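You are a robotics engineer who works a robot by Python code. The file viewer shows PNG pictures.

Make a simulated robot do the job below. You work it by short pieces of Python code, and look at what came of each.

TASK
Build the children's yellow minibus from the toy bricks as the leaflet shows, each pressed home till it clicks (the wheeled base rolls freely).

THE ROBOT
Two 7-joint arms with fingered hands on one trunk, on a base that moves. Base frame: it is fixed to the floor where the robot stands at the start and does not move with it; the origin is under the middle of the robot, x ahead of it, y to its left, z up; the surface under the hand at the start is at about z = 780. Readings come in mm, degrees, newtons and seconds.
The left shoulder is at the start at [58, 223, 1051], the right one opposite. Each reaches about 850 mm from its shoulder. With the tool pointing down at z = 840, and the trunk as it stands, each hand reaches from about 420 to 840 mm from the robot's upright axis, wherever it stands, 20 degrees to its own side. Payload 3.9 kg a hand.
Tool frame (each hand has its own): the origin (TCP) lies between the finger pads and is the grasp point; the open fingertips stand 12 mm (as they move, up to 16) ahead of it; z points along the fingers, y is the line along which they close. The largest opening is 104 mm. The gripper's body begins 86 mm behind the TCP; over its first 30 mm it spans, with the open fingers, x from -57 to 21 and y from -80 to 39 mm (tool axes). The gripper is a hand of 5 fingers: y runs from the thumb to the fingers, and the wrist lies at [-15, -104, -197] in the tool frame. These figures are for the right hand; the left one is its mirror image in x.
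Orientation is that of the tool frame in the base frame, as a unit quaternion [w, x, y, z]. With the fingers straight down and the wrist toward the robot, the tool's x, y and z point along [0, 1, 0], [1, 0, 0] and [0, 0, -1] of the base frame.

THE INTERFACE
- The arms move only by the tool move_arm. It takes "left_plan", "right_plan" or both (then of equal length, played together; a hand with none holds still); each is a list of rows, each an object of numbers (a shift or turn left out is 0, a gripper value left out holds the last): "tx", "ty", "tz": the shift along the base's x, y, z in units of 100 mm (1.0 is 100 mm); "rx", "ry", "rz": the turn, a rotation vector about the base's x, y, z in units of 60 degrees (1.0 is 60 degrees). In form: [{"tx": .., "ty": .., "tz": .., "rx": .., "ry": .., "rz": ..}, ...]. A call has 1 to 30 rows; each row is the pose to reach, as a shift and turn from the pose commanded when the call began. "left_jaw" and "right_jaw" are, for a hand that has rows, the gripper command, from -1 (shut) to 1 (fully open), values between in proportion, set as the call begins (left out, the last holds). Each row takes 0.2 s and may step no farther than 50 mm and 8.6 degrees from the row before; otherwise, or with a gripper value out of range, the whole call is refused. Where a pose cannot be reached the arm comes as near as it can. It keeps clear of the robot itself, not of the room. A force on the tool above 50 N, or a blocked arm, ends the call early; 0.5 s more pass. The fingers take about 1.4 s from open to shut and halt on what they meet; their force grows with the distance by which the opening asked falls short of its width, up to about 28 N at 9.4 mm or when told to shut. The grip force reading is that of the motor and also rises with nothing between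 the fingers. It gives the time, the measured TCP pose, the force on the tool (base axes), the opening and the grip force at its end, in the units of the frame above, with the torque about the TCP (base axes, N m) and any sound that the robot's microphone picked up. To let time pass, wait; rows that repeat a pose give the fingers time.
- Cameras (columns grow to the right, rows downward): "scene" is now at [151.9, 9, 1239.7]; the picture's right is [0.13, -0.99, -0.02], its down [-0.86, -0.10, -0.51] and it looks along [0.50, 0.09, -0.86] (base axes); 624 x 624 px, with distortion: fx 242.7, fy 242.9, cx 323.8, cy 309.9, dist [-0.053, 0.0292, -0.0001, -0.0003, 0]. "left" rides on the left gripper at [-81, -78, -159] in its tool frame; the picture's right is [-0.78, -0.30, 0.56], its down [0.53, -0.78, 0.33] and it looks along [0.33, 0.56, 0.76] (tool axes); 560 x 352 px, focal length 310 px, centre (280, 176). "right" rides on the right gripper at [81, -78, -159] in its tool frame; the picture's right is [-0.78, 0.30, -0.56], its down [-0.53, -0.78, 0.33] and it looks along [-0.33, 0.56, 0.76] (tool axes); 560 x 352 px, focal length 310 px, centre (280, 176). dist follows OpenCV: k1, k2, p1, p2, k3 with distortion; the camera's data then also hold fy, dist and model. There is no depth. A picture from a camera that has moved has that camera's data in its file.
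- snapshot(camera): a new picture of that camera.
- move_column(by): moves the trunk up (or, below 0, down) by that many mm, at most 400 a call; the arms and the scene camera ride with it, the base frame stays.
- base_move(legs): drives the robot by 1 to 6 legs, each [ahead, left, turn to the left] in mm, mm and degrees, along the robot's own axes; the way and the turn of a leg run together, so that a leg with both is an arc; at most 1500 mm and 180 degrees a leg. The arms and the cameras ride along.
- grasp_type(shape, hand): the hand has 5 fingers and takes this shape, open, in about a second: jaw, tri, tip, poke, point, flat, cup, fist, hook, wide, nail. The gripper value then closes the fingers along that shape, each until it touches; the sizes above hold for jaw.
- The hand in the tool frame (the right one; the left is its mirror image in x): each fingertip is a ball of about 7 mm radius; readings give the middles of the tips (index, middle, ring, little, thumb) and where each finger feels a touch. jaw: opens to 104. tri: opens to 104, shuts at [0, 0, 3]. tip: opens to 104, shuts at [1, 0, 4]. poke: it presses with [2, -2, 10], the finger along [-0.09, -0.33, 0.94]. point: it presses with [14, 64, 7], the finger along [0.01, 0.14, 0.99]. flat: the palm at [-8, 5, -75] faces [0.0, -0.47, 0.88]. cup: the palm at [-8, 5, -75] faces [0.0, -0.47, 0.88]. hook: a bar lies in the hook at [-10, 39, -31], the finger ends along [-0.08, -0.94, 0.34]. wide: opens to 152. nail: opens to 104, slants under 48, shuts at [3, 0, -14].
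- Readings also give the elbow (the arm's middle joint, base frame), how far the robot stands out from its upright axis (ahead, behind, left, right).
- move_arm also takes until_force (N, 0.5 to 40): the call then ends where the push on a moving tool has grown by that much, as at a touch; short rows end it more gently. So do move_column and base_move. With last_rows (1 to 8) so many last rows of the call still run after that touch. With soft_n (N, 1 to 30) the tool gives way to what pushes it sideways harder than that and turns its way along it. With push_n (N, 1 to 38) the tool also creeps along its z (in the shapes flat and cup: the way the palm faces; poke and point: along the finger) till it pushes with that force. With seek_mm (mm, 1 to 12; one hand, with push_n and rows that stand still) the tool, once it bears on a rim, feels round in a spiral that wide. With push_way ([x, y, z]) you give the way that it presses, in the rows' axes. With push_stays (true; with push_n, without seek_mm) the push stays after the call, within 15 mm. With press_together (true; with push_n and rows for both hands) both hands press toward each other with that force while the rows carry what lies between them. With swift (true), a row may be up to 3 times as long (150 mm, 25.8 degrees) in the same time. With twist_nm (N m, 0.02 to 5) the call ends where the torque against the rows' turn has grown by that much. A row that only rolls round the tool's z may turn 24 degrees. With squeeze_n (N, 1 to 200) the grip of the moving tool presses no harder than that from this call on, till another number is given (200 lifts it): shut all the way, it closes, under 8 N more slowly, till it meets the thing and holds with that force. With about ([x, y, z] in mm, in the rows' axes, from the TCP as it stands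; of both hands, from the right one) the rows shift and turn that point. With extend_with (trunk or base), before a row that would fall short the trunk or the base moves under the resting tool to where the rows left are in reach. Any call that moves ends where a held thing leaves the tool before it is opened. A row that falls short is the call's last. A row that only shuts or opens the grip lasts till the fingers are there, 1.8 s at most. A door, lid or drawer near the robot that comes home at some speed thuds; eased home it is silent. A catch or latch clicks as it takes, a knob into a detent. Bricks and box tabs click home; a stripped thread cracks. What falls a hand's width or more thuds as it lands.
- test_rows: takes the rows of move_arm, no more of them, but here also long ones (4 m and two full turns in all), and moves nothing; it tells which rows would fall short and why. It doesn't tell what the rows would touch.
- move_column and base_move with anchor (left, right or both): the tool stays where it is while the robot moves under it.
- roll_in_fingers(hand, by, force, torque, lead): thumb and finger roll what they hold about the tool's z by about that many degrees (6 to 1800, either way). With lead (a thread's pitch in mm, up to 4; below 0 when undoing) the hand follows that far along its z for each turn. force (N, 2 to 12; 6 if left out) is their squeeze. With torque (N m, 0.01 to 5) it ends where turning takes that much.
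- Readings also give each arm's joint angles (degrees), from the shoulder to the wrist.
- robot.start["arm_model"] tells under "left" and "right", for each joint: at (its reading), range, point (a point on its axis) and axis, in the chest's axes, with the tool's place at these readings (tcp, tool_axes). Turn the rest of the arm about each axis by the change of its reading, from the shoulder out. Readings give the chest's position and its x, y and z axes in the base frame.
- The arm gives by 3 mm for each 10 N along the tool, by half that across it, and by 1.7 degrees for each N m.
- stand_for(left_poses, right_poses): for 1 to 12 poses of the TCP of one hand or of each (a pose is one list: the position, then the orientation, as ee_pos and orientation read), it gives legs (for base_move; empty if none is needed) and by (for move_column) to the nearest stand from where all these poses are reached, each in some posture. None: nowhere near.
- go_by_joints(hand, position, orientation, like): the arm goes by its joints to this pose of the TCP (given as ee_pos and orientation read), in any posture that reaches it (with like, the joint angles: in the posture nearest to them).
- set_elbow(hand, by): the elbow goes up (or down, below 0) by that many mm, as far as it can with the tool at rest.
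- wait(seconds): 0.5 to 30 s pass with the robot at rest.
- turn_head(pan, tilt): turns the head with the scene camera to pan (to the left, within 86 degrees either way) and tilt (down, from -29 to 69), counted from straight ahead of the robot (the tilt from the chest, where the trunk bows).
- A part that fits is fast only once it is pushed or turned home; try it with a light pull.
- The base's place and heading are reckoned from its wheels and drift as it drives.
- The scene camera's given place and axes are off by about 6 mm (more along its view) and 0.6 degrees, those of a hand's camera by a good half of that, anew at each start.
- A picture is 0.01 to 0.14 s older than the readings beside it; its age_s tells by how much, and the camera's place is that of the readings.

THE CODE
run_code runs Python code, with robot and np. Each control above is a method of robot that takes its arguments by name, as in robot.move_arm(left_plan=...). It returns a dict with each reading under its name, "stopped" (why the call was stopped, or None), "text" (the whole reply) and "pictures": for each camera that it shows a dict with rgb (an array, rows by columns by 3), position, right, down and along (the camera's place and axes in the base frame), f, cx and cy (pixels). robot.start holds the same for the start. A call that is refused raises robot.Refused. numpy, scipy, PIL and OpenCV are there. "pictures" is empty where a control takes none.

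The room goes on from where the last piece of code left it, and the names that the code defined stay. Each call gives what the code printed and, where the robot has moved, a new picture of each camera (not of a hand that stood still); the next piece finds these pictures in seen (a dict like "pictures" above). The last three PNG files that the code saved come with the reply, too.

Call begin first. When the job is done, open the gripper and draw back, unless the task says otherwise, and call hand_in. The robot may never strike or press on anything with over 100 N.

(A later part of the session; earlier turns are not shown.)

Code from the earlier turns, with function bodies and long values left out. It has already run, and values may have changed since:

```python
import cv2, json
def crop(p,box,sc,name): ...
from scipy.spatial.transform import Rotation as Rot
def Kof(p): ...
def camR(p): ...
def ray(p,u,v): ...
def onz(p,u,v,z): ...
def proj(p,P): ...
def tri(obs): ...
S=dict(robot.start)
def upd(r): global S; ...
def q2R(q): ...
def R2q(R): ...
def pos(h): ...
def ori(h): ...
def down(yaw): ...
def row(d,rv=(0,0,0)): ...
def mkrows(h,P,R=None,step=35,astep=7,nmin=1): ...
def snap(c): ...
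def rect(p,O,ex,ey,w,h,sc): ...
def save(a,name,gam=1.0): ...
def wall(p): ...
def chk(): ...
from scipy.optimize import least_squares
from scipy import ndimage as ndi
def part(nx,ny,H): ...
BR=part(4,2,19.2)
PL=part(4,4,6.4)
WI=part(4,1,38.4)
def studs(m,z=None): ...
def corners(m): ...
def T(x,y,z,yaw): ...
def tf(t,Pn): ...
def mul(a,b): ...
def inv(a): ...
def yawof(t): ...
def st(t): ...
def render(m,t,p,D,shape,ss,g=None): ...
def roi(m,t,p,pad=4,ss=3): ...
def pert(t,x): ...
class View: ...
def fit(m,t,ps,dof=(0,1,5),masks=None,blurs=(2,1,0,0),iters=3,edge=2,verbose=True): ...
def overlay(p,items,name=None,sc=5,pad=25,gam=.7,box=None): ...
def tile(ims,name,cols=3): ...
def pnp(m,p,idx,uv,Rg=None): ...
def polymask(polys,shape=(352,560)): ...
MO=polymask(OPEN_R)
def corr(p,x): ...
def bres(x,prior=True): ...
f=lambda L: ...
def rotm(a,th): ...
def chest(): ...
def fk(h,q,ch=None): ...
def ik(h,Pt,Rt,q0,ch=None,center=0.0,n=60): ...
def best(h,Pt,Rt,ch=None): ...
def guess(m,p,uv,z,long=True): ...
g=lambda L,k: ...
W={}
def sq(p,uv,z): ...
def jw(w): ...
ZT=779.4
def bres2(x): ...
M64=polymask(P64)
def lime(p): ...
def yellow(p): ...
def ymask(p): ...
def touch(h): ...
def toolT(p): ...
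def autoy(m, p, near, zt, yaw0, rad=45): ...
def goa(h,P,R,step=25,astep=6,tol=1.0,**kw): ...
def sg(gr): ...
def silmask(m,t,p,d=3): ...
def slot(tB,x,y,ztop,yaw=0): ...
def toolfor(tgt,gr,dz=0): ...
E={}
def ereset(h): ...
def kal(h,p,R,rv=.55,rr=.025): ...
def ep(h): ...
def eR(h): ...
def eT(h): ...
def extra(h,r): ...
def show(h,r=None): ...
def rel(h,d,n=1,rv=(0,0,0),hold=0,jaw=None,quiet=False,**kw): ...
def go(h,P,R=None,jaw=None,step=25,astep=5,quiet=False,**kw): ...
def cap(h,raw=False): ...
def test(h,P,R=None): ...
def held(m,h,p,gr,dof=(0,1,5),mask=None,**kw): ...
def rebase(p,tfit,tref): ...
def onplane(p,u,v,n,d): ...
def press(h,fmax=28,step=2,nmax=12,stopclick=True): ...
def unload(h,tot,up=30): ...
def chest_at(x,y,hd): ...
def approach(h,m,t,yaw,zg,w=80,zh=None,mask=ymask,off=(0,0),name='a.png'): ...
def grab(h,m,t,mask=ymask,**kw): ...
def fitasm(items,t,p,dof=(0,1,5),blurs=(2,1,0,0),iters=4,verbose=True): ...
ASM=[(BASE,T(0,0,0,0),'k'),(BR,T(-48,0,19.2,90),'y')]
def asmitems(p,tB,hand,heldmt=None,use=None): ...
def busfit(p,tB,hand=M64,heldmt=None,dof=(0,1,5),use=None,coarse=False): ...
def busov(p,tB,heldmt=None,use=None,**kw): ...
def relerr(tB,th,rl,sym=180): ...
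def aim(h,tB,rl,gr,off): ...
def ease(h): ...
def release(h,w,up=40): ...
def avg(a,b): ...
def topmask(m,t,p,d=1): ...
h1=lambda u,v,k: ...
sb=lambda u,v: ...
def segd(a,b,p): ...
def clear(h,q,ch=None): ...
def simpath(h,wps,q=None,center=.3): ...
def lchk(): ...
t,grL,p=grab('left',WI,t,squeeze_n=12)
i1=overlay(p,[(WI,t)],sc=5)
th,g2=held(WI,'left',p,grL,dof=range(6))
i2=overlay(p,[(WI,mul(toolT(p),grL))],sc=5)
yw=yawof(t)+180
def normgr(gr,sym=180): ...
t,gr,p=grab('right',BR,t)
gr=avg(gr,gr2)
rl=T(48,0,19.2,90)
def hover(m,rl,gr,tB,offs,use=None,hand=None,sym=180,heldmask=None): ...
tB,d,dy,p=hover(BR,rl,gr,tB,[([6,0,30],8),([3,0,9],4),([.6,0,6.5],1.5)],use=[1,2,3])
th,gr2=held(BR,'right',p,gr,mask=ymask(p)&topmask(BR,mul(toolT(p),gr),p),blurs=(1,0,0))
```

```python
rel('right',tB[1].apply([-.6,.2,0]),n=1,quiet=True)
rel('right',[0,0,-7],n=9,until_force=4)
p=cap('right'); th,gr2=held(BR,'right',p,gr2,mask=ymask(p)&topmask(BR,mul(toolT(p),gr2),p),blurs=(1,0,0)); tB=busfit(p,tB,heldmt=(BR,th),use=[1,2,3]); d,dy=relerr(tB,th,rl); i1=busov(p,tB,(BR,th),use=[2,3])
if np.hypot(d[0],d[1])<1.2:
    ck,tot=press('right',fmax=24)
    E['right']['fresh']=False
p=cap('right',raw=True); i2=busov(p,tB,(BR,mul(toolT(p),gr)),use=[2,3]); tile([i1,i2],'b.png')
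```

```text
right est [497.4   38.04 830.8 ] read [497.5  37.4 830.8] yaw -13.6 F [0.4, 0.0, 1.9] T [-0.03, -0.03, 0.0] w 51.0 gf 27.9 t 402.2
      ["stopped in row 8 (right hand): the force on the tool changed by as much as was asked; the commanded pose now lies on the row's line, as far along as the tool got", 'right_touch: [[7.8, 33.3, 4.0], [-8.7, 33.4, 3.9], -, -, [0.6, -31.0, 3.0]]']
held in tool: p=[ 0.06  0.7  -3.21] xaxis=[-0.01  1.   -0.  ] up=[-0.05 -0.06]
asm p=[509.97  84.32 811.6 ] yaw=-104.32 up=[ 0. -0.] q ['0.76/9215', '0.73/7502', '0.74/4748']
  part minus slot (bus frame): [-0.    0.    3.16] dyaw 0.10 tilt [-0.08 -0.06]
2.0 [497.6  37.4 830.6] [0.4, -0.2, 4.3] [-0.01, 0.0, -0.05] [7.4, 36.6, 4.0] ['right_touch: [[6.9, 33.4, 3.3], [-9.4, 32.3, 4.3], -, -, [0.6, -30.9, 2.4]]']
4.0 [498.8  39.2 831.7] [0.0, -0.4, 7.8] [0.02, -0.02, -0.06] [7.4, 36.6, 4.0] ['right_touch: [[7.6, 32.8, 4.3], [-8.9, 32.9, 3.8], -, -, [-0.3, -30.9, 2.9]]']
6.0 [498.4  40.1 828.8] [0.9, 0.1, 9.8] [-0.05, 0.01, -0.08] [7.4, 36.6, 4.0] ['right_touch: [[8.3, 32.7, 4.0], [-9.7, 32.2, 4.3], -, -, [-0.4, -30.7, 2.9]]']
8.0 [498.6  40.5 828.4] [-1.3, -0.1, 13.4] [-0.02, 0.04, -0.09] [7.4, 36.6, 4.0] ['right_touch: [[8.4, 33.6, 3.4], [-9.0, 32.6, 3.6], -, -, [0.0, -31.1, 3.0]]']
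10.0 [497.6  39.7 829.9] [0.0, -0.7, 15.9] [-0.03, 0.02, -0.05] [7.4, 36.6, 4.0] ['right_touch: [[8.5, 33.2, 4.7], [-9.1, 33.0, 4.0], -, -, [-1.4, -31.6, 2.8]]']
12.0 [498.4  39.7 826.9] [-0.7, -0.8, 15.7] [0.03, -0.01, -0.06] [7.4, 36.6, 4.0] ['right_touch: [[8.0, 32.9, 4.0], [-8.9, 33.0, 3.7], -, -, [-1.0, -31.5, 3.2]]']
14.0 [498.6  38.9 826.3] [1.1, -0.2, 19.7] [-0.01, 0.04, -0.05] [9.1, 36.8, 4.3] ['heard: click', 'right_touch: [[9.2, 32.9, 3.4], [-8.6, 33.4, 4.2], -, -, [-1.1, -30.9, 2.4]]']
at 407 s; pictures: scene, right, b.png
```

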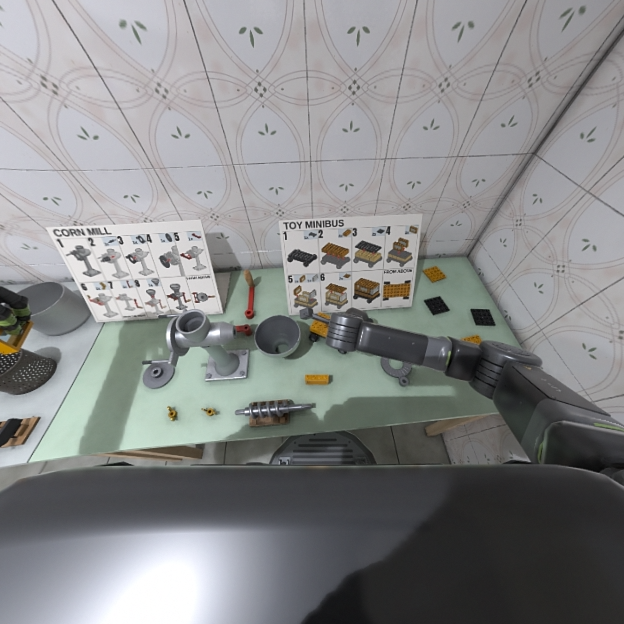

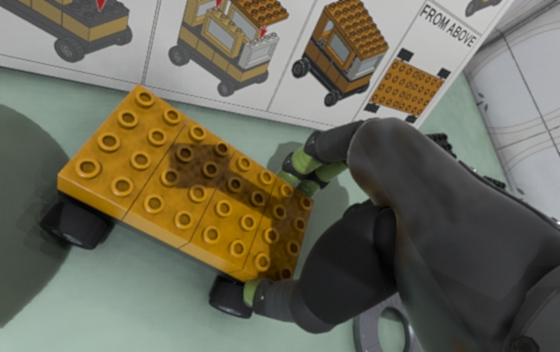

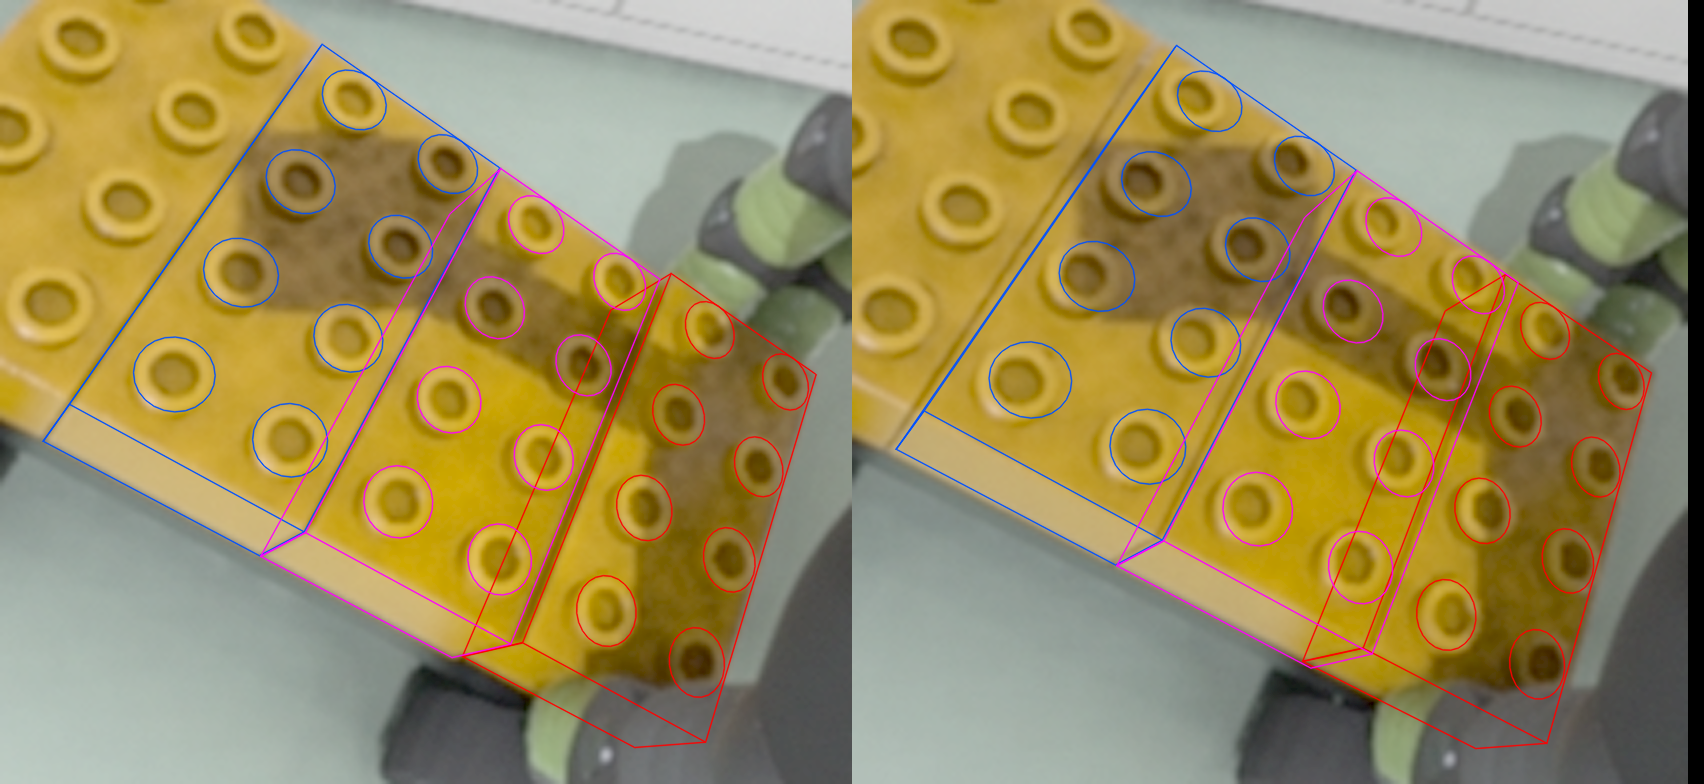

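```python
release('right',80)
ASM.append((BR,rl,'y'))
go('right',[500,0,890],down(-13),step=12)
p=cap('right'); tB=busfit(p,tB,hand=M64&MO,use=[1,2,3,4]); save(busov(p,tB,use=[1,2,3,4],sc=3),'b.png')
go('right',[540,-200,960],down(5),step=20)
go('right',[520,-380,1020],down(10),step=20); chk()
go('left',[300,540,1200],down(-44),step=20); lchk()
go('left',[450,300,1220],down(-44),step=20); lchk()
go('left',[430,60,1130],down(-55),step=20); lchk()
SP=np.array([382,-55.])
def lower_left(zs):
    for z in zs:
        r=go('left',[SP[0],SP[1],z],down(-55),step=12,quiet=True); lchk()
        if r['stopped']: return False
        if min(clear('left',S['left_joint angles'])[:2])<70:
            r=upd(robot.set_elbow(hand='left',by=50)); print('elbow up'); lchk()
            if min(clear('left',S['left_joint angles'])[:2])<45: return False
    return True
print(lower_left((1060,1010,960,920,880,850,828)))
p=cap('left'); th,g2=held(WI,'left',p,g2,dof=range(6)); overlay(p,[(WI,th)],'a.png',sc=5); show('left')
```

```text
right est [497.87  37.6  829.2 ] read [498.3  37.3 829.4] yaw -13.6 F [-1.1, 1.1, -0.6] T [0.01, 0.01, -0.02] w 50.6 gf 28.2 t 410.1
right est [497.87  37.6  829.2 ] read [498.3  37.3 829.6] yaw -13.6 F [0.5, 0.6, -1.0] T [-0.02, -0.02, -0.01] w 82.0 gf 0.0 t 412.1
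right est [497.64  37.59 868.76] read [497.5  37.4 868.5] yaw -13.6 F [-0.7, -0.7, -0.4] T [-0.01, 0.01, -0.04] w 82.0 gf 0.0 t 415.3
right est [500.38   0.   890.06] read [501.3  -0.  890.2] yaw -13.0 F [-0.7, -0.6, -0.5] T [0.01, 0.01, 0.04] w 82.0 gf 0.0 t 416.4
asm p=[508.84  83.78 811.6 ] yaw=-103.48 up=[ 0. -0.] q ['0.79/6422', '0.76/5997', '0.73/5568', '0.72/4755']
right est [ 539.41 -200.59  959.93] read [ 539.1 -200.9  959.9] yaw 4.8 F [-0.5, -0.8, -0.2] T [-0.03, 0.0, 0.02] w 82.0 gf 0.2 t 419.1
right est [ 519.87 -380.13 1020.13] read [ 519.8 -380.2 1020.2] yaw 10.1 F [-0.4, 0.2, -0.5] T [-0.05, 0.01, 0.02] w 82.0 gf 0.1 t 421.7
  elbow [154.4, -514.1, 1319.8] wall 107
left est [ 299.85  539.3  1200.45] read [ 299.7  538.6 1200.9] yaw -43.9 F [0.0, -0.2, -0.3] T [0.03, 0.0, -0.02] w 2.5 gf 11.8 t 423.4
      ['left_touch: [[-7.8, 3.1, -8.0], [11.6, -0.1, 2.1], -, -, [-0.8, -8.2, -5.4]]']
  q [90.3, 93.3, -64.7, 97.3, 121.4, -90.0, -45.1] elbow [-30.7, 565.3, 1268.7] clear [302, 333, 316, 217, 327]
left est [ 450.45  300.45 1220.45] read [ 450.6  300.6 1220.6] yaw -43.8 F [0.8, -0.3, -0.5] T [0.03, -0.01, 0.02] w 2.5 gf 12.5 t 427.7
      ['left_touch: [[-7.3, 2.7, -8.0], [9.9, 0.5, 1.8], -, -, [-0.4, -7.9, -5.9]]']
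  q [93.3, 57.8, -65.1, 108.1, 102.6, -78.5, -2.7] elbow [165.7, 545.7, 1282.2] clear [236, 245, 285, 218, 302]
left est [ 430.3    59.41 1129.04] read [ 430.4   59.2 1128.7] yaw -55.1 F [0.4, -0.1, 0.3] T [0.04, 0.0, -0.01] w 2.5 gf 12.3 t 430.9
      ['left_touch: [[-8.3, 2.5, -7.7], [10.2, 0.3, 2.4], -, -, [0.5, -8.4, -5.4]]']
  q [89.5, 28.1, -77.3, 117.6, 81.4, -66.8, 24.1] elbow [302.0, 445.3, 1266.8] clear [162, 166, 286, 262, 330]
  q [83.6, 8.9, -85.9, 118.6, 60.3, -68.2, 45.5] elbow [350.5, 345.9, 1228.8] clear [116, 121, 308, 273, 370]
  q [78.0, 9.2, -90.9, 117.4, 52.6, -65.1, 45.6] elbow [341.0, 343.3, 1197.0] clear [83, 88, 267, 240, 333]
  q [73.4, 9.4, -96.1, 115.0, 45.7, -61.1, 46.0] elbow [338.2, 344.5, 1168.4] clear [56, 61, 229, 212, 300]
elbow up
  q [81.7, 7.8, -103.5, 115.0, 46.4, -55.0, 54.1] elbow [347.6, 339.8, 1212.1] clear [101, 106, 229, 212, 301]
  q [76.6, 7.7, -106.3, 111.9, 40.8, -52.8, 53.7] elbow [340.8, 339.6, 1180.9] clear [72, 77, 200, 191, 276]
  q [72.9, 7.2, -109.4, 108.2, 36.0, -49.8, 54.3] elbow [340.2, 334.3, 1161.4] clear [50, 55, 175, 172, 254]
elbow up
  q [82.9, 2.2, -119.3, 107.7, 34.8, -43.1, 67.4] elbow [357.1, 310.9, 1214.2] clear [110, 112, 175, 172, 254]
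  q [76.5, 3.0, -118.8, 104.1, 31.7, -43.1, 64.1] elbow [346.5, 314.3, 1181.3] clear [77, 81, 160, 160, 242]
  q [71.5, 4.1, -117.5, 101.3, 29.7, -42.4, 60.2] elbow [338.4, 316.6, 1150.5] clear [47, 52, 147, 147, 231]
elbow up
  q [81.2, -2.0, -127.9, 101.3, 25.5, -36.6, 77.4] elbow [358.3, 284.3, 1203.0] clear [107, 108, 147, 147, 231]
True
held in tool: p=[  0.76   4.11 -14.42] xaxis=[-0.97 -0.21 -0.08] up=[3.98 2.24]
left est [382.41 -55.51 828.04] read [383.5 -56.1 828.6] yaw -55.1 F [0.2, -0.3, 0.3] T [0.02, 0.0, -0.01] w 2.5 gf 12.1 t 444.2
at 444 s; pictures: scene, right, left, b.png, a.png
```

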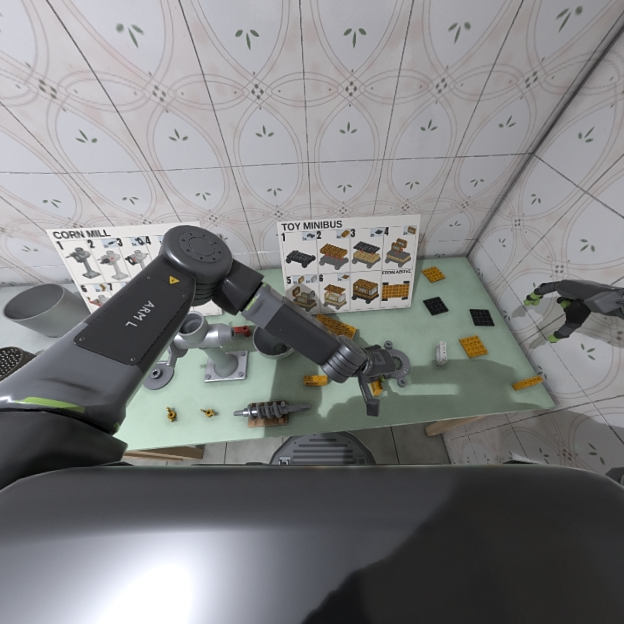

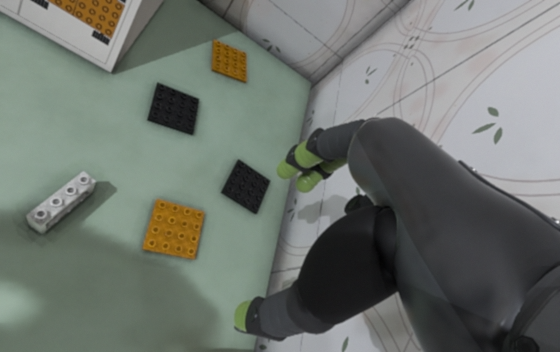

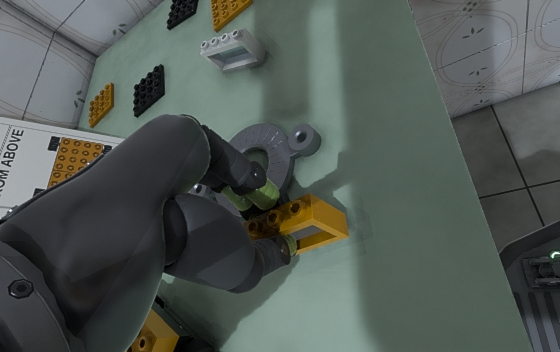

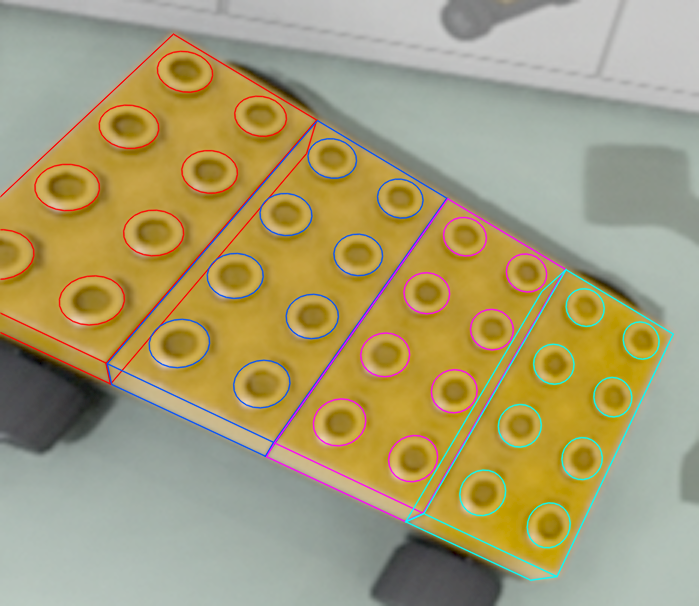

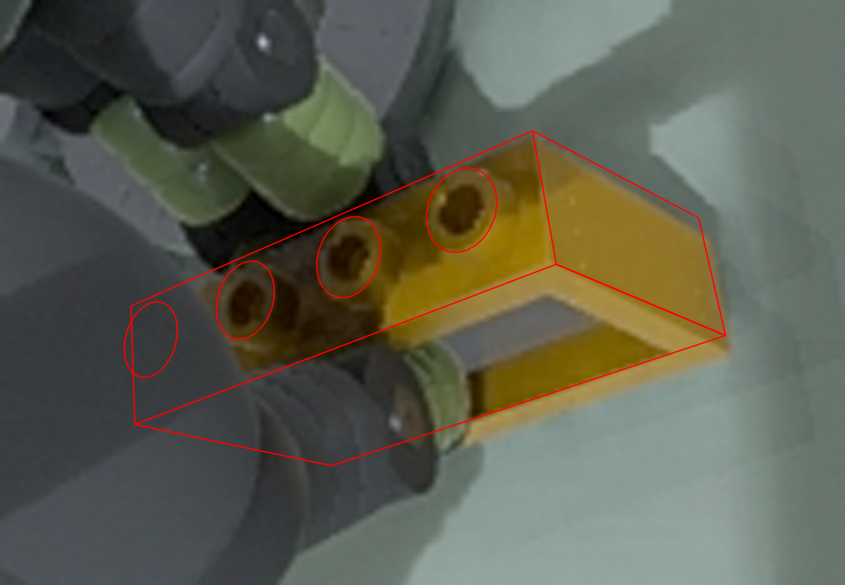

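```python
uv=proj(p,tf(th,corners(WI))); u0,v0=np.clip(uv.min(0)-25,0,[558,350]).astype(int)
cv=lambda L:np.array(L)/5+[u0,v0]-.5
cn=corners(WI); sd=studs(WI); print(np.round((proj(p,tf(th,cn))-[u0,v0]+.5)*5),np.round((proj(p,tf(th,sd))-[u0,v0]+.5)*5))
def near(Pm,q): 
    d=np.linalg.norm((proj(p,tf(th,Pm))-[u0,v0]+.5)*5-q,axis=1); return Pm[np.argmin(d)]
obj=np.array([near(cn,(533,131)),near(cn,(556,264)),near(cn,(725,335)),near(sd,(462,209)),near(sd,(349,257)),near(sd,(245,300))])
img=cv([(535,130),(556,262),(732,353),(462,208),(348,257),(245,300)])
cb=obj[2]; lb=np.array([cb*[-1,1,1],cb])
def rs(x):
    tt=pert(th,x); e=(proj(p,tf(tt,obj))-img).ravel()
    a,b=proj(p,tf(tt,lb)); n=np.array([(b-a)[1],-(b-a)[0]]); n/=np.linalg.norm(n)
    return np.r_[e,(cv([(470,446)])[0]-a)@n]
r=least_squares(rs,np.zeros(6)); tt=pert(th,r.x); print(st(tt),np.abs(r.fun).max()); gW=mul(inv(toolT(p)),tt); print(sg(gW)); overlay(p,[(WI,tt)],'a.png',sc=5)
```

```text
[[533. 131.]
 [131. 306.]
 [135. 424.]
 [556. 264.]
 [699. 218.]
 [322. 360.]
 [332. 466.]
 [726. 335.]] [[150. 339.]
 [245. 300.]
 [348. 257.]
 [461. 210.]]
p=[384.41 -57.94 843.42] yaw=-156.26 up=[ 6.31 -3.2 ] 0.3992172091828934
in tool: p=[  0.28   3.13 -15.38] xaxis=[-0.98 -0.19 -0.08] up=[3.4  6.22]
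at 444 s; pictures: a.png
```

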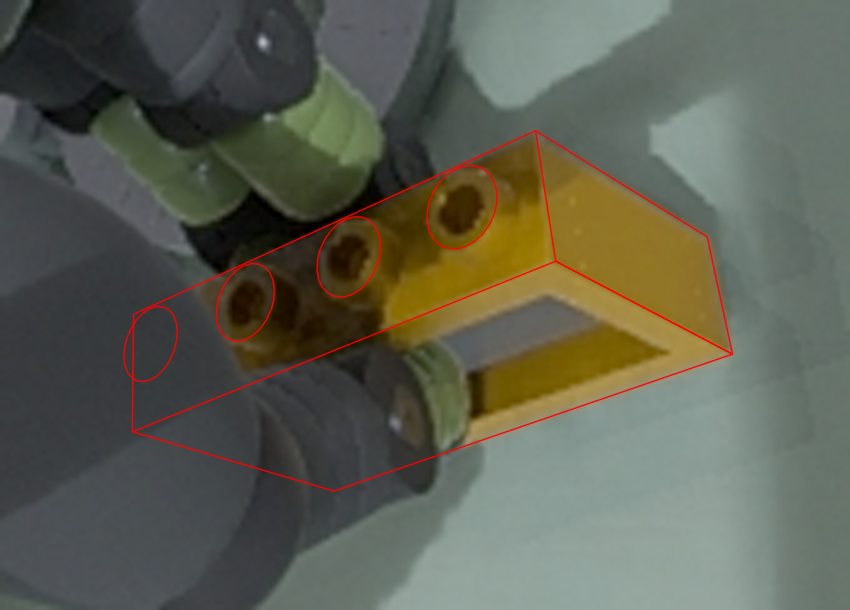

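```python
rel('left',[0,0,-12],n=4,until_force=2); lchk()
if not S['stopped']: rel('left',[0,0,-16],n=12,until_force=2); lchk()
for w in (8,14,22,32,48):
    rel('left',[0,0,0],hold=2,jaw=jw(w),quiet=True); print(w,S['left_grip_width'],touch('left'))
p=cap('left'); t=fit(WI,T(384,-57,ZT+38.4,-156),p,masks=[ymask(p)],blurs=(3,2,1,0,0)); i1=overlay(p,[(WI,t)],sc=4); print(sg(mul(inv(toolT(p)),t)))
rel('left',[0,0,50],n=12,until_force=2); lchk()
p=cap('left'); t=fit(WI,t,p,masks=[ymask(p)]); i2=overlay(p,[(WI,t)],sc=4); tile([i1,i2],'a.png'); W['w3']=t
```

```text
left est [382.53 -55.39 815.97] read [383.  -54.9 815.7] yaw -55.2 F [0.0, -0.8, 0.3] T [-0.01, -0.02, 0.0] w 2.5 gf 12.6 t 445.5
      ['left_touch: [[-8.1, 3.0, -8.0], [10.1, -0.3, 2.1], -, -, [0.0, -8.2, -5.5]]']
  q [75.4, 0.7, -124.0, 99.7, 26.5, -38.4, 69.4] elbow [347.0, 302.7, 1171.1] clear [72, 76, 142, 142, 227]
left est [382.5  -55.09 805.5 ] read [382.4 -54.  805.5] yaw -55.2 F [-0.3, 0.5, 0.0] T [0.03, -0.07, 0.01] w 2.7 gf 12.0 t 448.3
      ["stopped in row 12 (left hand): the force on the tool changed by as much as was asked; the commanded pose now lies on the row's line, as far along as the tool got", 'left_touch: [[-8.4, 3.4, -8.1], [10.6, -0.1, 2.6], -, -, [0.1, -7.8, -5.9]]']
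  q [67.2, 4.5, -117.0, 97.9, 27.5, -41.4, 57.9] elbow [328.0, 317.9, 1130.8] clear [28, 33, 136, 136, 222]
8 6.6 []
14 12.6 []
22 19.7 []
32 29.4 []
48 46.4 []
fit p=[383.35 -57.1  817.8 ] yaw=-157.00 up=[ 0. -0.] q ['0.52']
in tool: p=[ -0.38   2.07 -13.16] xaxis=[-0.98 -0.2  -0.  ] up=[ 0.08 -0.05]
left est [382.31 -54.9  854.63] read [381.7 -54.  854.6] yaw -55.2 F [-0.2, 0.0, -0.4] T [0.03, 0.01, 0.03] w 46.4 gf 0.0 t 457.4
  q [72.7, 5.7, -114.0, 104.7, 33.1, -45.5, 57.1] elbow [340.4, 325.1, 1156.3] clear [52, 57, 159, 158, 240]
fit p=[382.72 -57.47 817.8 ] yaw=-156.71 up=[ 0. -0.] q ['0.53']
at 457 s; pictures: scene, left, a.png
```

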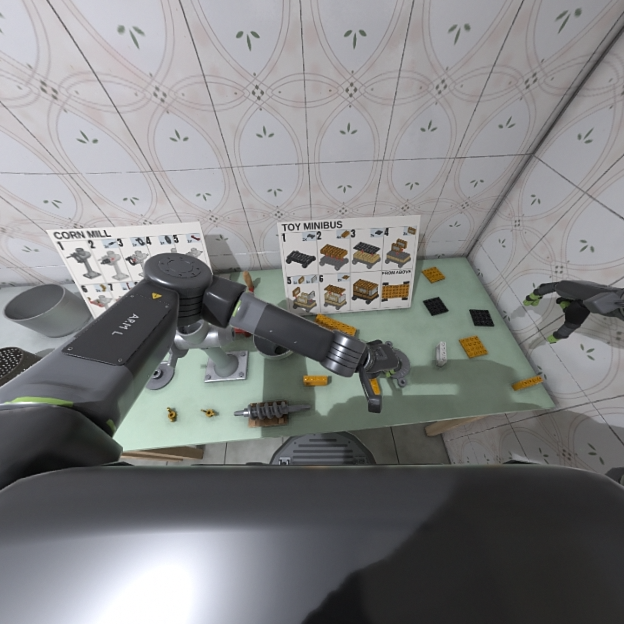

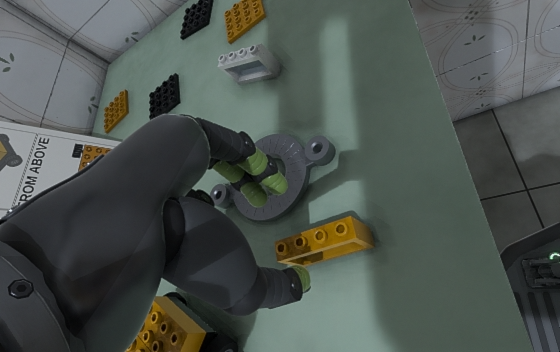

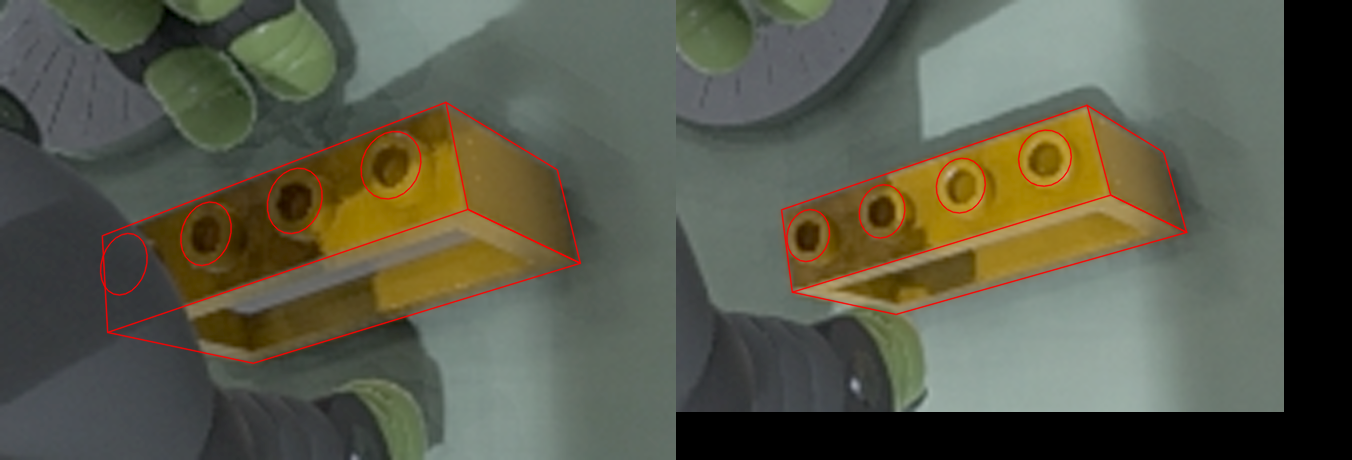

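```python
go('left',[395,-30,980],down(-55),step=15); lchk()
go('left',[420,60,1170],down(-50),step=20); lchk()
go('left',[400,400,1280],down(-30)); lchk()
go('left',[300,520,1330],down(0)); lchk()
upd(robot.turn_head(pan=-15,tilt=55))
go('right',[640,-300,920],down(20),step=20); chk()
go('right',[690,-265,860],down(28),step=12); chk(); print(S['right_joint angles'])
def kmask(p):
    return (M64&MO if S['right_grip_width']>70 else M64)&~ndi.binary_dilation(lime(p),iterations=2)
p=cap('right'); t=fit(PL,(W['bp2'][0]+[3,4,0.3],W['bp2'][1]),p,masks=[kmask(p)],blurs=(4,3,2,1,0,0)); fit(PL,t,p,masks=[kmask(p)],dof=(0,1,2,5))
overlay(p,[(PL,t)],'a.png',sc=6,gam=.5)
```

```text
left est [395.25 -30.   980.31] read [395.6 -30.  980.7] yaw -54.9 F [0.6, -0.3, -0.5] T [-0.03, -0.01, 0.01] w 46.4 gf 0.1 t 459.5
  q [89.7, 11.3, -106.6, 116.7, 51.7, -49.2, 54.1] elbow [346.9, 360.3, 1257.9] clear [142, 142, 227, 201, 293]
left est [ 420.45   59.36 1170.  ] read [ 420.7   59.  1170. ] yaw -49.8 F [0.0, 0.3, -0.1] T [-0.02, 0.01, 0.01] w 46.4 gf 0.1 t 462.2
  q [112.1, 29.0, -92.7, 119.2, 91.4, -55.5, 33.8] elbow [276.8, 442.8, 1373.8] clear [250, 263, 319, 298, 369]
left est [ 400.17  400.25 1279.75] read [ 400.2  400.3 1279.7] yaw -30.1 F [0.6, 0.6, 0.7] T [0.0, 0.01, 0.0] w 46.4 gf 0.1 t 466.5
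  q [117.6, 72.7, -83.1, 106.1, 111.1, -81.7, -3.2] elbow [75.4, 566.1, 1323.8] clear [293, 327, 344, 259, 356]
left est [ 299.3   520.07 1330.56] read [ 299.   520.1 1330.8] yaw -0.1 F [-0.9, -0.8, 0.3] T [0.0, 0.02, 0.03] w 46.4 gf 0.1 t 468.6
  q [125.8, 85.9, -74.6, 104.0, 101.0, -101.8, 10.2] elbow [2.3, 572.2, 1294.4] clear [305, 359, 424, 332, 422]
right est [ 639.44 -299.31  920.06] read [ 639.1 -298.9  920.1] yaw 20.1 F [-0.2, -0.3, -0.1] T [-0.01, 0.04, -0.01] w 82.0 gf 0.1 t 472.7
  elbow [282.6, -475.5, 1200.5] wall 108
right est [ 689.52 -264.9   860.05] read [ 689.  -264.8  860.1] yaw 27.9 F [0.7, 0.8, -0.1] T [-0.02, 0.01, 0.0] w 82.0 gf 0.0 t 474.9
  elbow [332.3, -423.2, 1151.3] wall 143
[48.1, 58.8, -64.3, 72.4, 77.7, -36.3, -6.7]
fit p=[ 699.89 -245.46  785.8 ] yaw=-151.45 up=[ 0. -0.] q ['0.93']
fit p=[ 700.06 -245.51  785.41] yaw=-151.45 up=[ 0. -0.] q ['0.93']
at 475 s; pictures: scene, right, left, a.png
```

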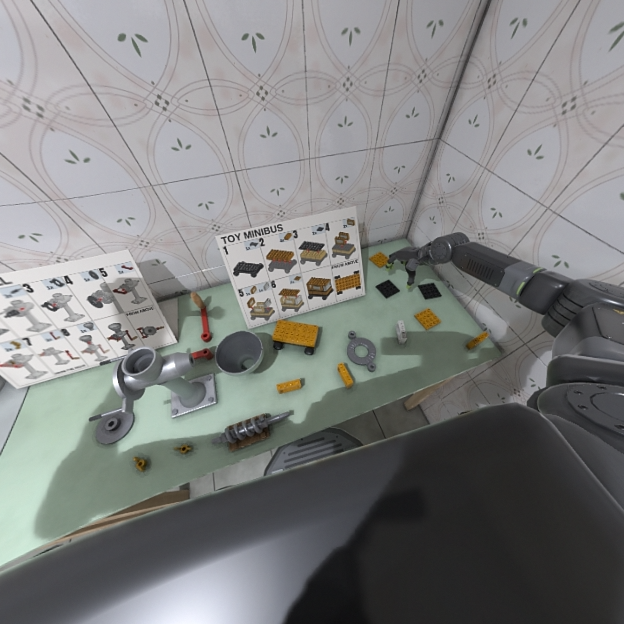

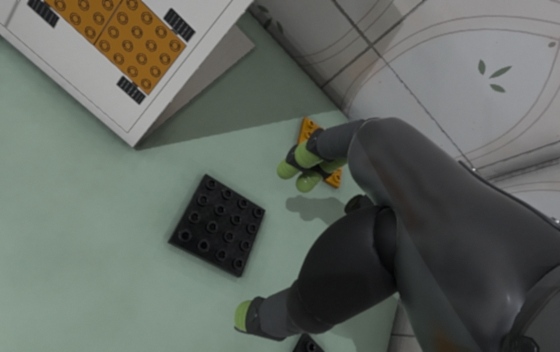

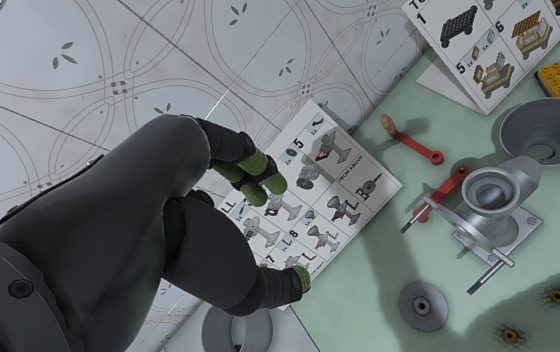

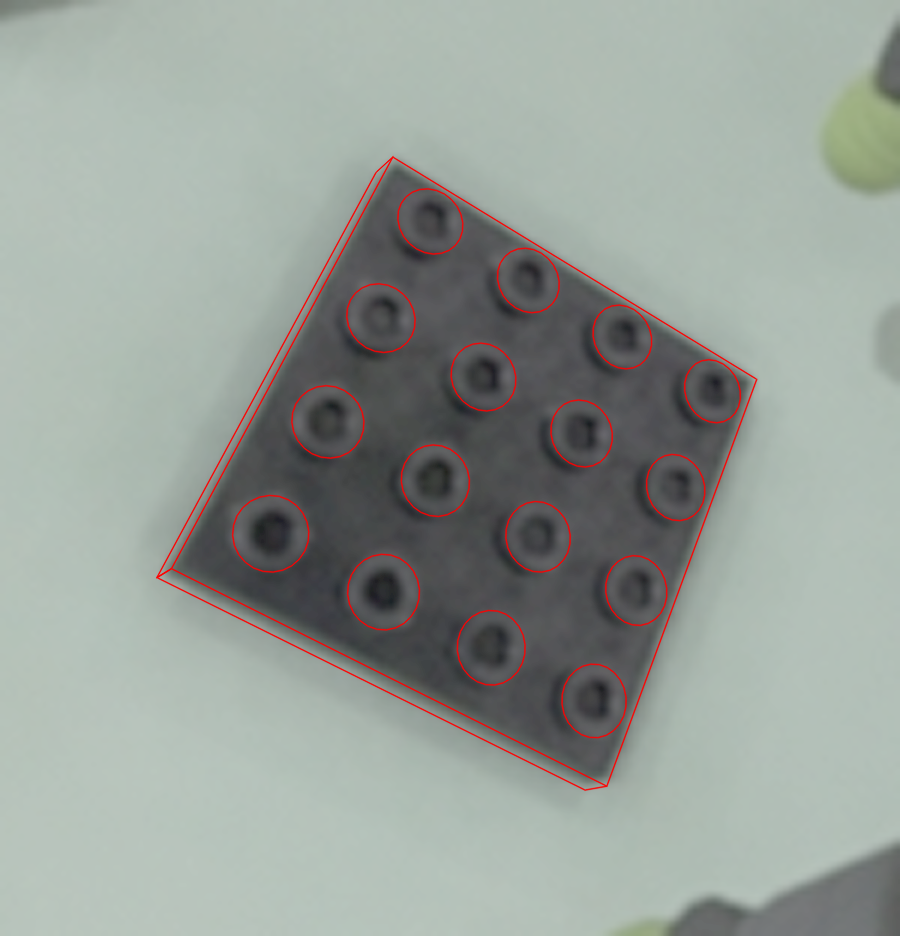

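```python
t,ok=approach('right',PL,t,yawof(t)+180,795,w=76,mask=kmask)
rel('right',[0,0,-6],n=8,until_force=2.5); print(S['right_fingertips'])
t,gr,p=grab('right',PL,t,mask=kmask,squeeze_n=16); gr=normgr(gr,90); i1=overlay(p,[(PL,t)],sc=5,gam=.5)
rel('right',[0,0,15],n=6); print(S['right_fingertips'])
p=cap('right'); th,gr2=held(PL,'right',p,gr,mask=kmask(p),dof=range(6)); i2=overlay(p,[(PL,mul(toolT(p),gr))],sc=5,gam=.5); tile([i1,i2],'a.png')
```

```text
right est [ 700.35 -245.42  814.33] read [ 701.5 -245.3  814.4] yaw 28.6 F [0.6, -1.5, 0.0] T [0.04, 0.01, -0.01] w 76.6 gf 0.1 t 479.9
fit p=[ 700.63 -245.3   785.8 ] yaw=-151.58 up=[ 0. -0.] q ['0.93']
right est [ 700.67 -245.04  795.02] read [ 700.8 -244.1  795.1] yaw 28.4 F [0.4, -0.3, 0.5] T [0.03, 0.0, -0.01] w 76.6 gf 0.1 t 482.2
fit p=[ 700.89 -244.79  785.8 ] yaw=-151.38 up=[ 0. -0.] q ['0.90']
in tool: p=[0.1  0.3  9.28] xaxis=[-0.01 -1.   -0.  ] up=[-0.05  0.  ]
right est [ 700.64 -244.97  790.7 ] read [ 700.5 -244.8  790.7] yaw 28.3 F [0.6, -0.4, 0.4] T [0.01, -0.06, 0.01] w 76.5 gf 0.1 t 484.3
      ["stopped in row 8 (right hand): the force on the tool changed by as much as was asked; the commanded pose now lies on the row's line, as far along as the tool got", 'right_touch: [-, [-12.5, 46.0, 11.9], -, -, -]']
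[[8.0, 45.9, 4.1], [-7.6, 46.0, 3.8], [-25.8, -6.9, -55.7], [-35.9, -7.4, -62.1], [0.6, -46.2, 2.8]]
right est [ 700.64 -244.97  790.7 ] read [ 700.1 -245.4  792.7] yaw 28.3 F [-0.6, 0.2, 2.6] T [-0.03, 0.0, -0.03] w 57.7 gf 4.4 t 486.0
      ['right_touch: [[7.8, 29.8, 6.6], [-8.8, 31.1, 6.5], -, -, [0.1, -32.9, 7.0]]']
[[7.9, 34.6, 4.1], [-9.0, 36.1, 3.5], [-25.0, -5.4, -59.1], [-35.9, -7.6, -64.7], [-0.5, -38.0, 3.6]]
in tool: p=[ 0.3  -2.11  5.94] xaxis=[-0.01 -1.    0.  ] up=[-0.09 -0.01]
right est [ 701.5 -245.1  804.9] read [ 701.5 -245.1  804.9] yaw 28.2 F [0.2, 0.1, -0.1] T [-0.02, 0.0, -0.04] w 28.2 gf 0.0 t 487.8
      ['stopped in row 6 (right hand): the held thing left the tool; the commanded pose is now the measured one']
[[8.8, 19.8, 4.1], [-8.7, 22.1, 5.1], [-24.9, -7.2, -54.9], [-36.4, -7.9, -61.9], [0.2, -20.3, 2.4]]
held in tool: p=[-0.5  -2.52 10.97] xaxis=[0.01 0.99 0.16] up=[2.06 9.37]
at 488 s; pictures: scene, right, a.png
```

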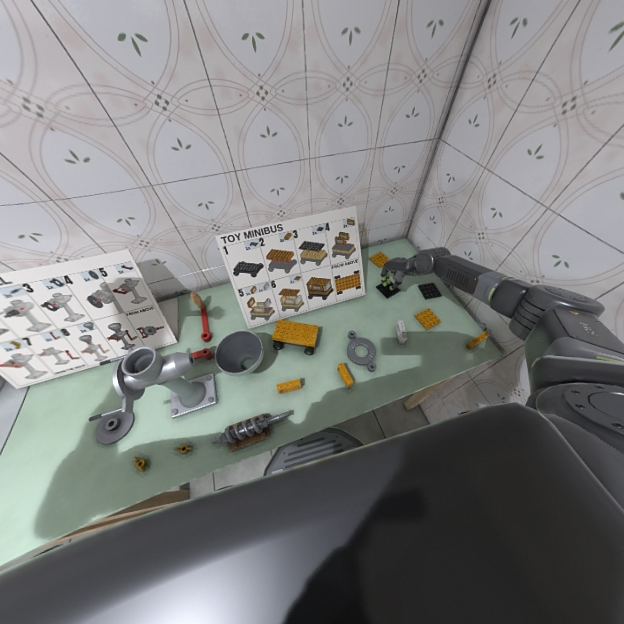

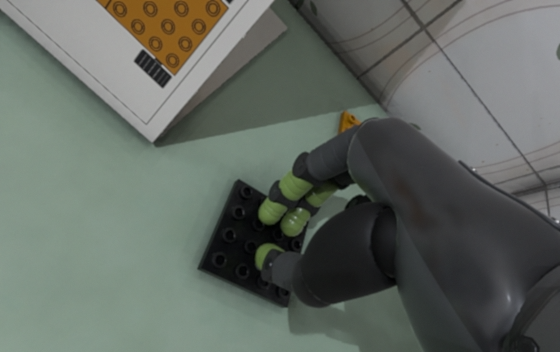

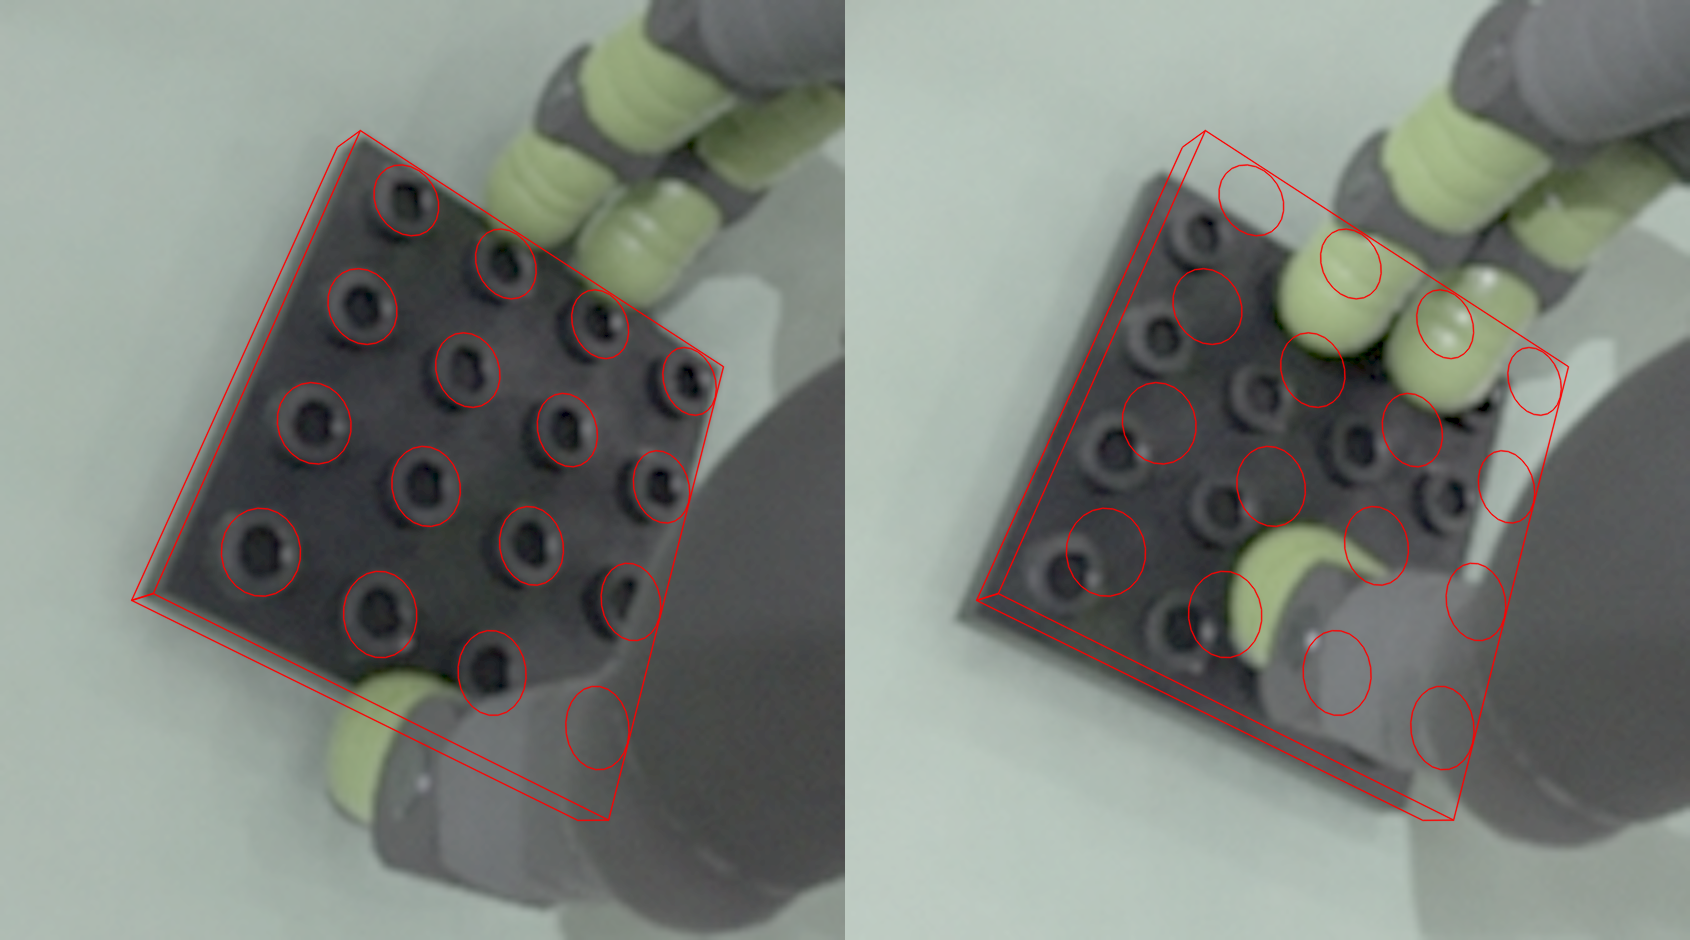

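```python
rel('right',[0,0,12],n=3,jaw=jw(75),hold=3)
rel('right',[0,0,0],hold=2,quiet=True)
p=cap('right'); t=fit(PL,t,p,masks=[kmask(p)],blurs=(3,2,1,0,0))
t,ok=approach('right',PL,t,yawof(t)+180,795,w=75,mask=kmask)
rel('right',[0,0,-6],n=8,until_force=2.5); print(S['right_fingertips'])
rel('right',[0,0,0],hold=5,push_n=7); print(S['right_fingertips'])
rel('right',[0,0,0],hold=5,push_n=7,jaw=-1,squeeze_n=12); print(S['right_fingertips'])
p=cap('right',raw=True); overlay(p,[(PL,t)],'a.png',sc=5,gam=.5)
```

```text
right est [ 701.24 -245.    817.04] read [ 701.4 -245.7  817.3] yaw 28.2 F [1.2, 0.4, 0.2] T [-0.01, 0.01, 0.02] w 76.8 gf 0.1 t 490.1
fit p=[ 700.05 -246.47  785.8 ] yaw=-149.79 up=[ 0. -0.] q ['0.92']
right est [ 700.09 -246.22  814.18] read [ 700.2 -245.4  813.8] yaw 30.2 F [-0.5, 0.0, 0.3] T [0.01, 0.05, 0.03] w 76.8 gf 0.1 t 492.2
fit p=[ 700.8 -246.3  785.8] yaw=-149.78 up=[ 0. -0.] q ['0.92']
right est [ 700.78 -246.32  795.  ] read [ 700.7 -246.4  795. ] yaw 30.2 F [-0.2, -0.2, -0.2] T [0.01, 0.03, -0.02] w 76.8 gf 0.1 t 494.7
fit p=[ 700.63 -246.48  785.8 ] yaw=-149.74 up=[ 0. -0.] q ['0.91']
in tool: p=[-0.07  0.08  9.15] xaxis=[-0. -1. -0.] up=[0.12 0.07]
right est [ 700.42 -246.67  792.6 ] read [ 700.  -247.5  792.6] yaw 30.2 F [-0.7, 0.2, 1.1] T [0.01, -0.04, 0.01] w 76.9 gf 0.1 t 496.7
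      ["stopped in row 8 (right hand): the force on the tool changed by as much as was asked; the commanded pose now lies on the row's line, as far along as the tool got", 'right_touch: [-, [-13.6, 44.5, 12.2], -, -, -]']
[[9.0, 44.3, 5.9], [-8.5, 44.4, 4.4], [-24.9, -7.2, -54.9], [-36.4, -7.9, -61.9], [-0.4, -45.8, 3.0]]
right est [ 700.46 -246.39  791.51] read [ 700.5 -246.   791.5] yaw 30.2 F [-0.5, 0.3, 6.5] T [-0.05, -0.03, -0.02] w 76.3 gf 0.1 t 498.3
      ['right_touch: [-, [-11.8, 45.4, 11.4], -, -, [4.3, -52.0, 10.3]]']
[[9.0, 44.3, 5.9], [-8.5, 44.4, 4.4], [-24.9, -7.2, -54.9], [-36.4, -7.9, -61.9], [-0.4, -45.8, 3.0]]
right est [ 700.53 -246.25  791.8 ] read [ 700.6 -246.1  791.8] yaw 30.2 F [-0.5, 0.7, 7.6] T [-0.01, 0.07, 0.04] w 56.5 gf 7.5 t 500.1
      ['right_touch: [[8.1, 27.8, 5.9], [-9.0, 28.2, 6.2], -, -, [0.0, -35.5, 5.5]]']
[[9.1, 31.7, 3.9], [-8.8, 32.8, 3.9], [-24.3, -7.2, -56.8], [-36.3, -8.4, -64.3], [-0.2, -39.7, 3.3]]
at 500 s; pictures: scene, right, a.png
```

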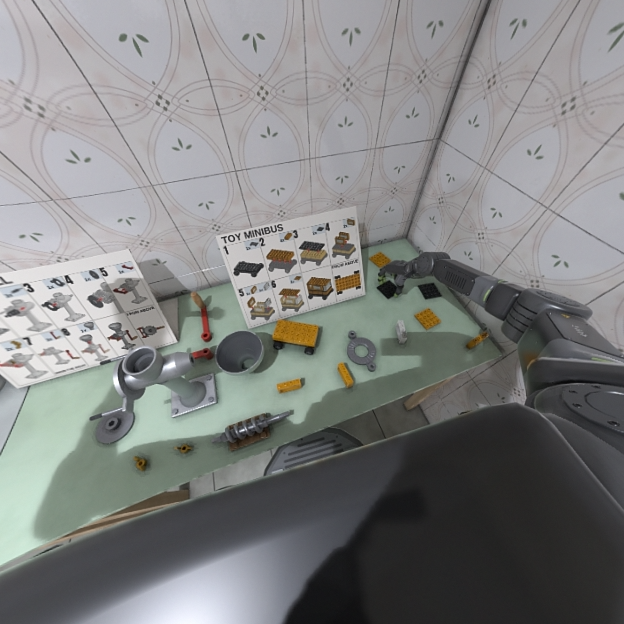

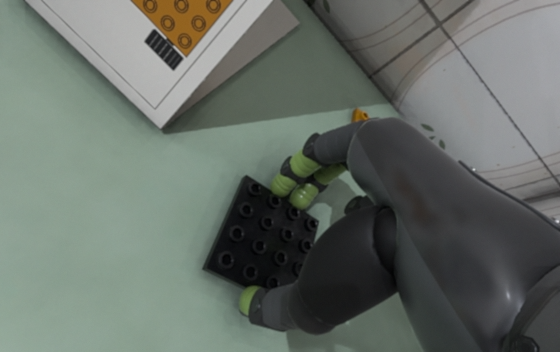

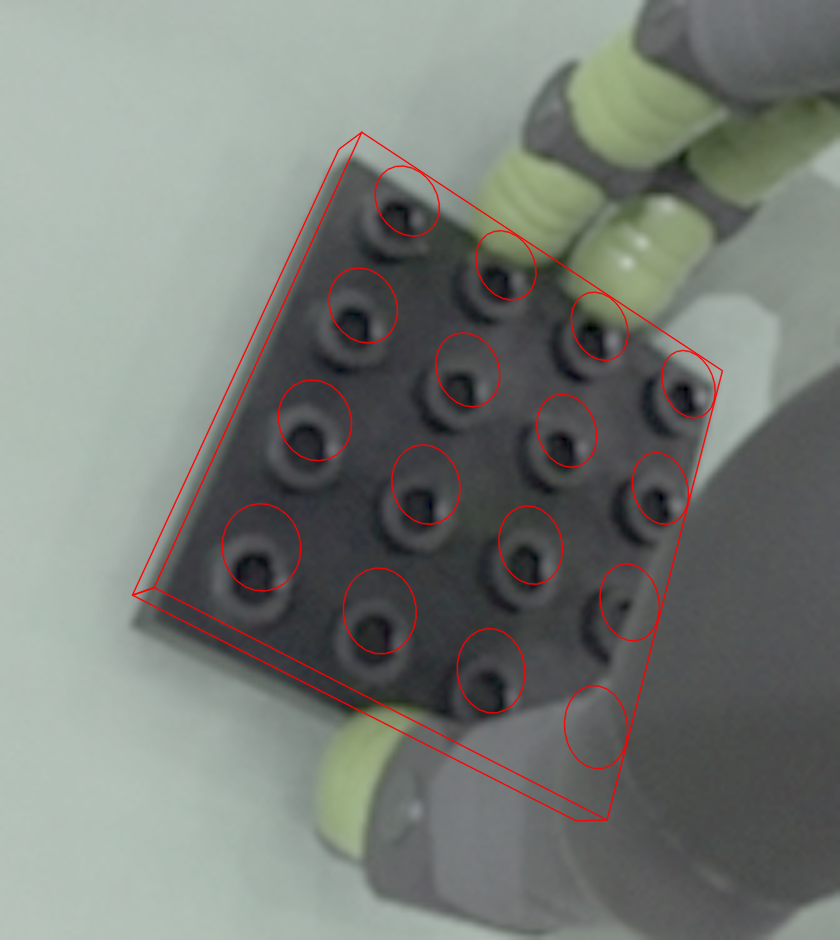

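```python
r=upd(robot.move_arm(right_plan=[row([0,0,8]),row([0,0,16]),row([0,0,16]),row([0,0,16])])); ereset('right'); show('right',r); print(S['right_fingertips'])
p=cap('right',raw=True); save(cv2.resize((255*(p['rgb'][130:340,170:370]/255.)**.5).astype('u1'),None,fx=5,fy=5,interpolation=cv2.INTER_CUBIC),'a.png')
```

```text
right est [ 700.  -247.7  803.6] read [ 700.  -247.7  803.6] yaw 30.2 F [0.2, 0.6, -0.9] T [0.03, -0.01, -0.01] w 31.3 gf 0.0 t 501.4
      ['stopped in row 4 (right hand): the held thing left the tool; the commanded pose is now the measured one']
[[7.8, 19.5, 3.5], [-8.7, 23.3, 3.8], [-23.6, -7.5, -54.9], [-35.6, -8.3, -62.2], [-0.9, -23.7, 3.4]]
at 502 s; pictures: scene, right, a.png
```

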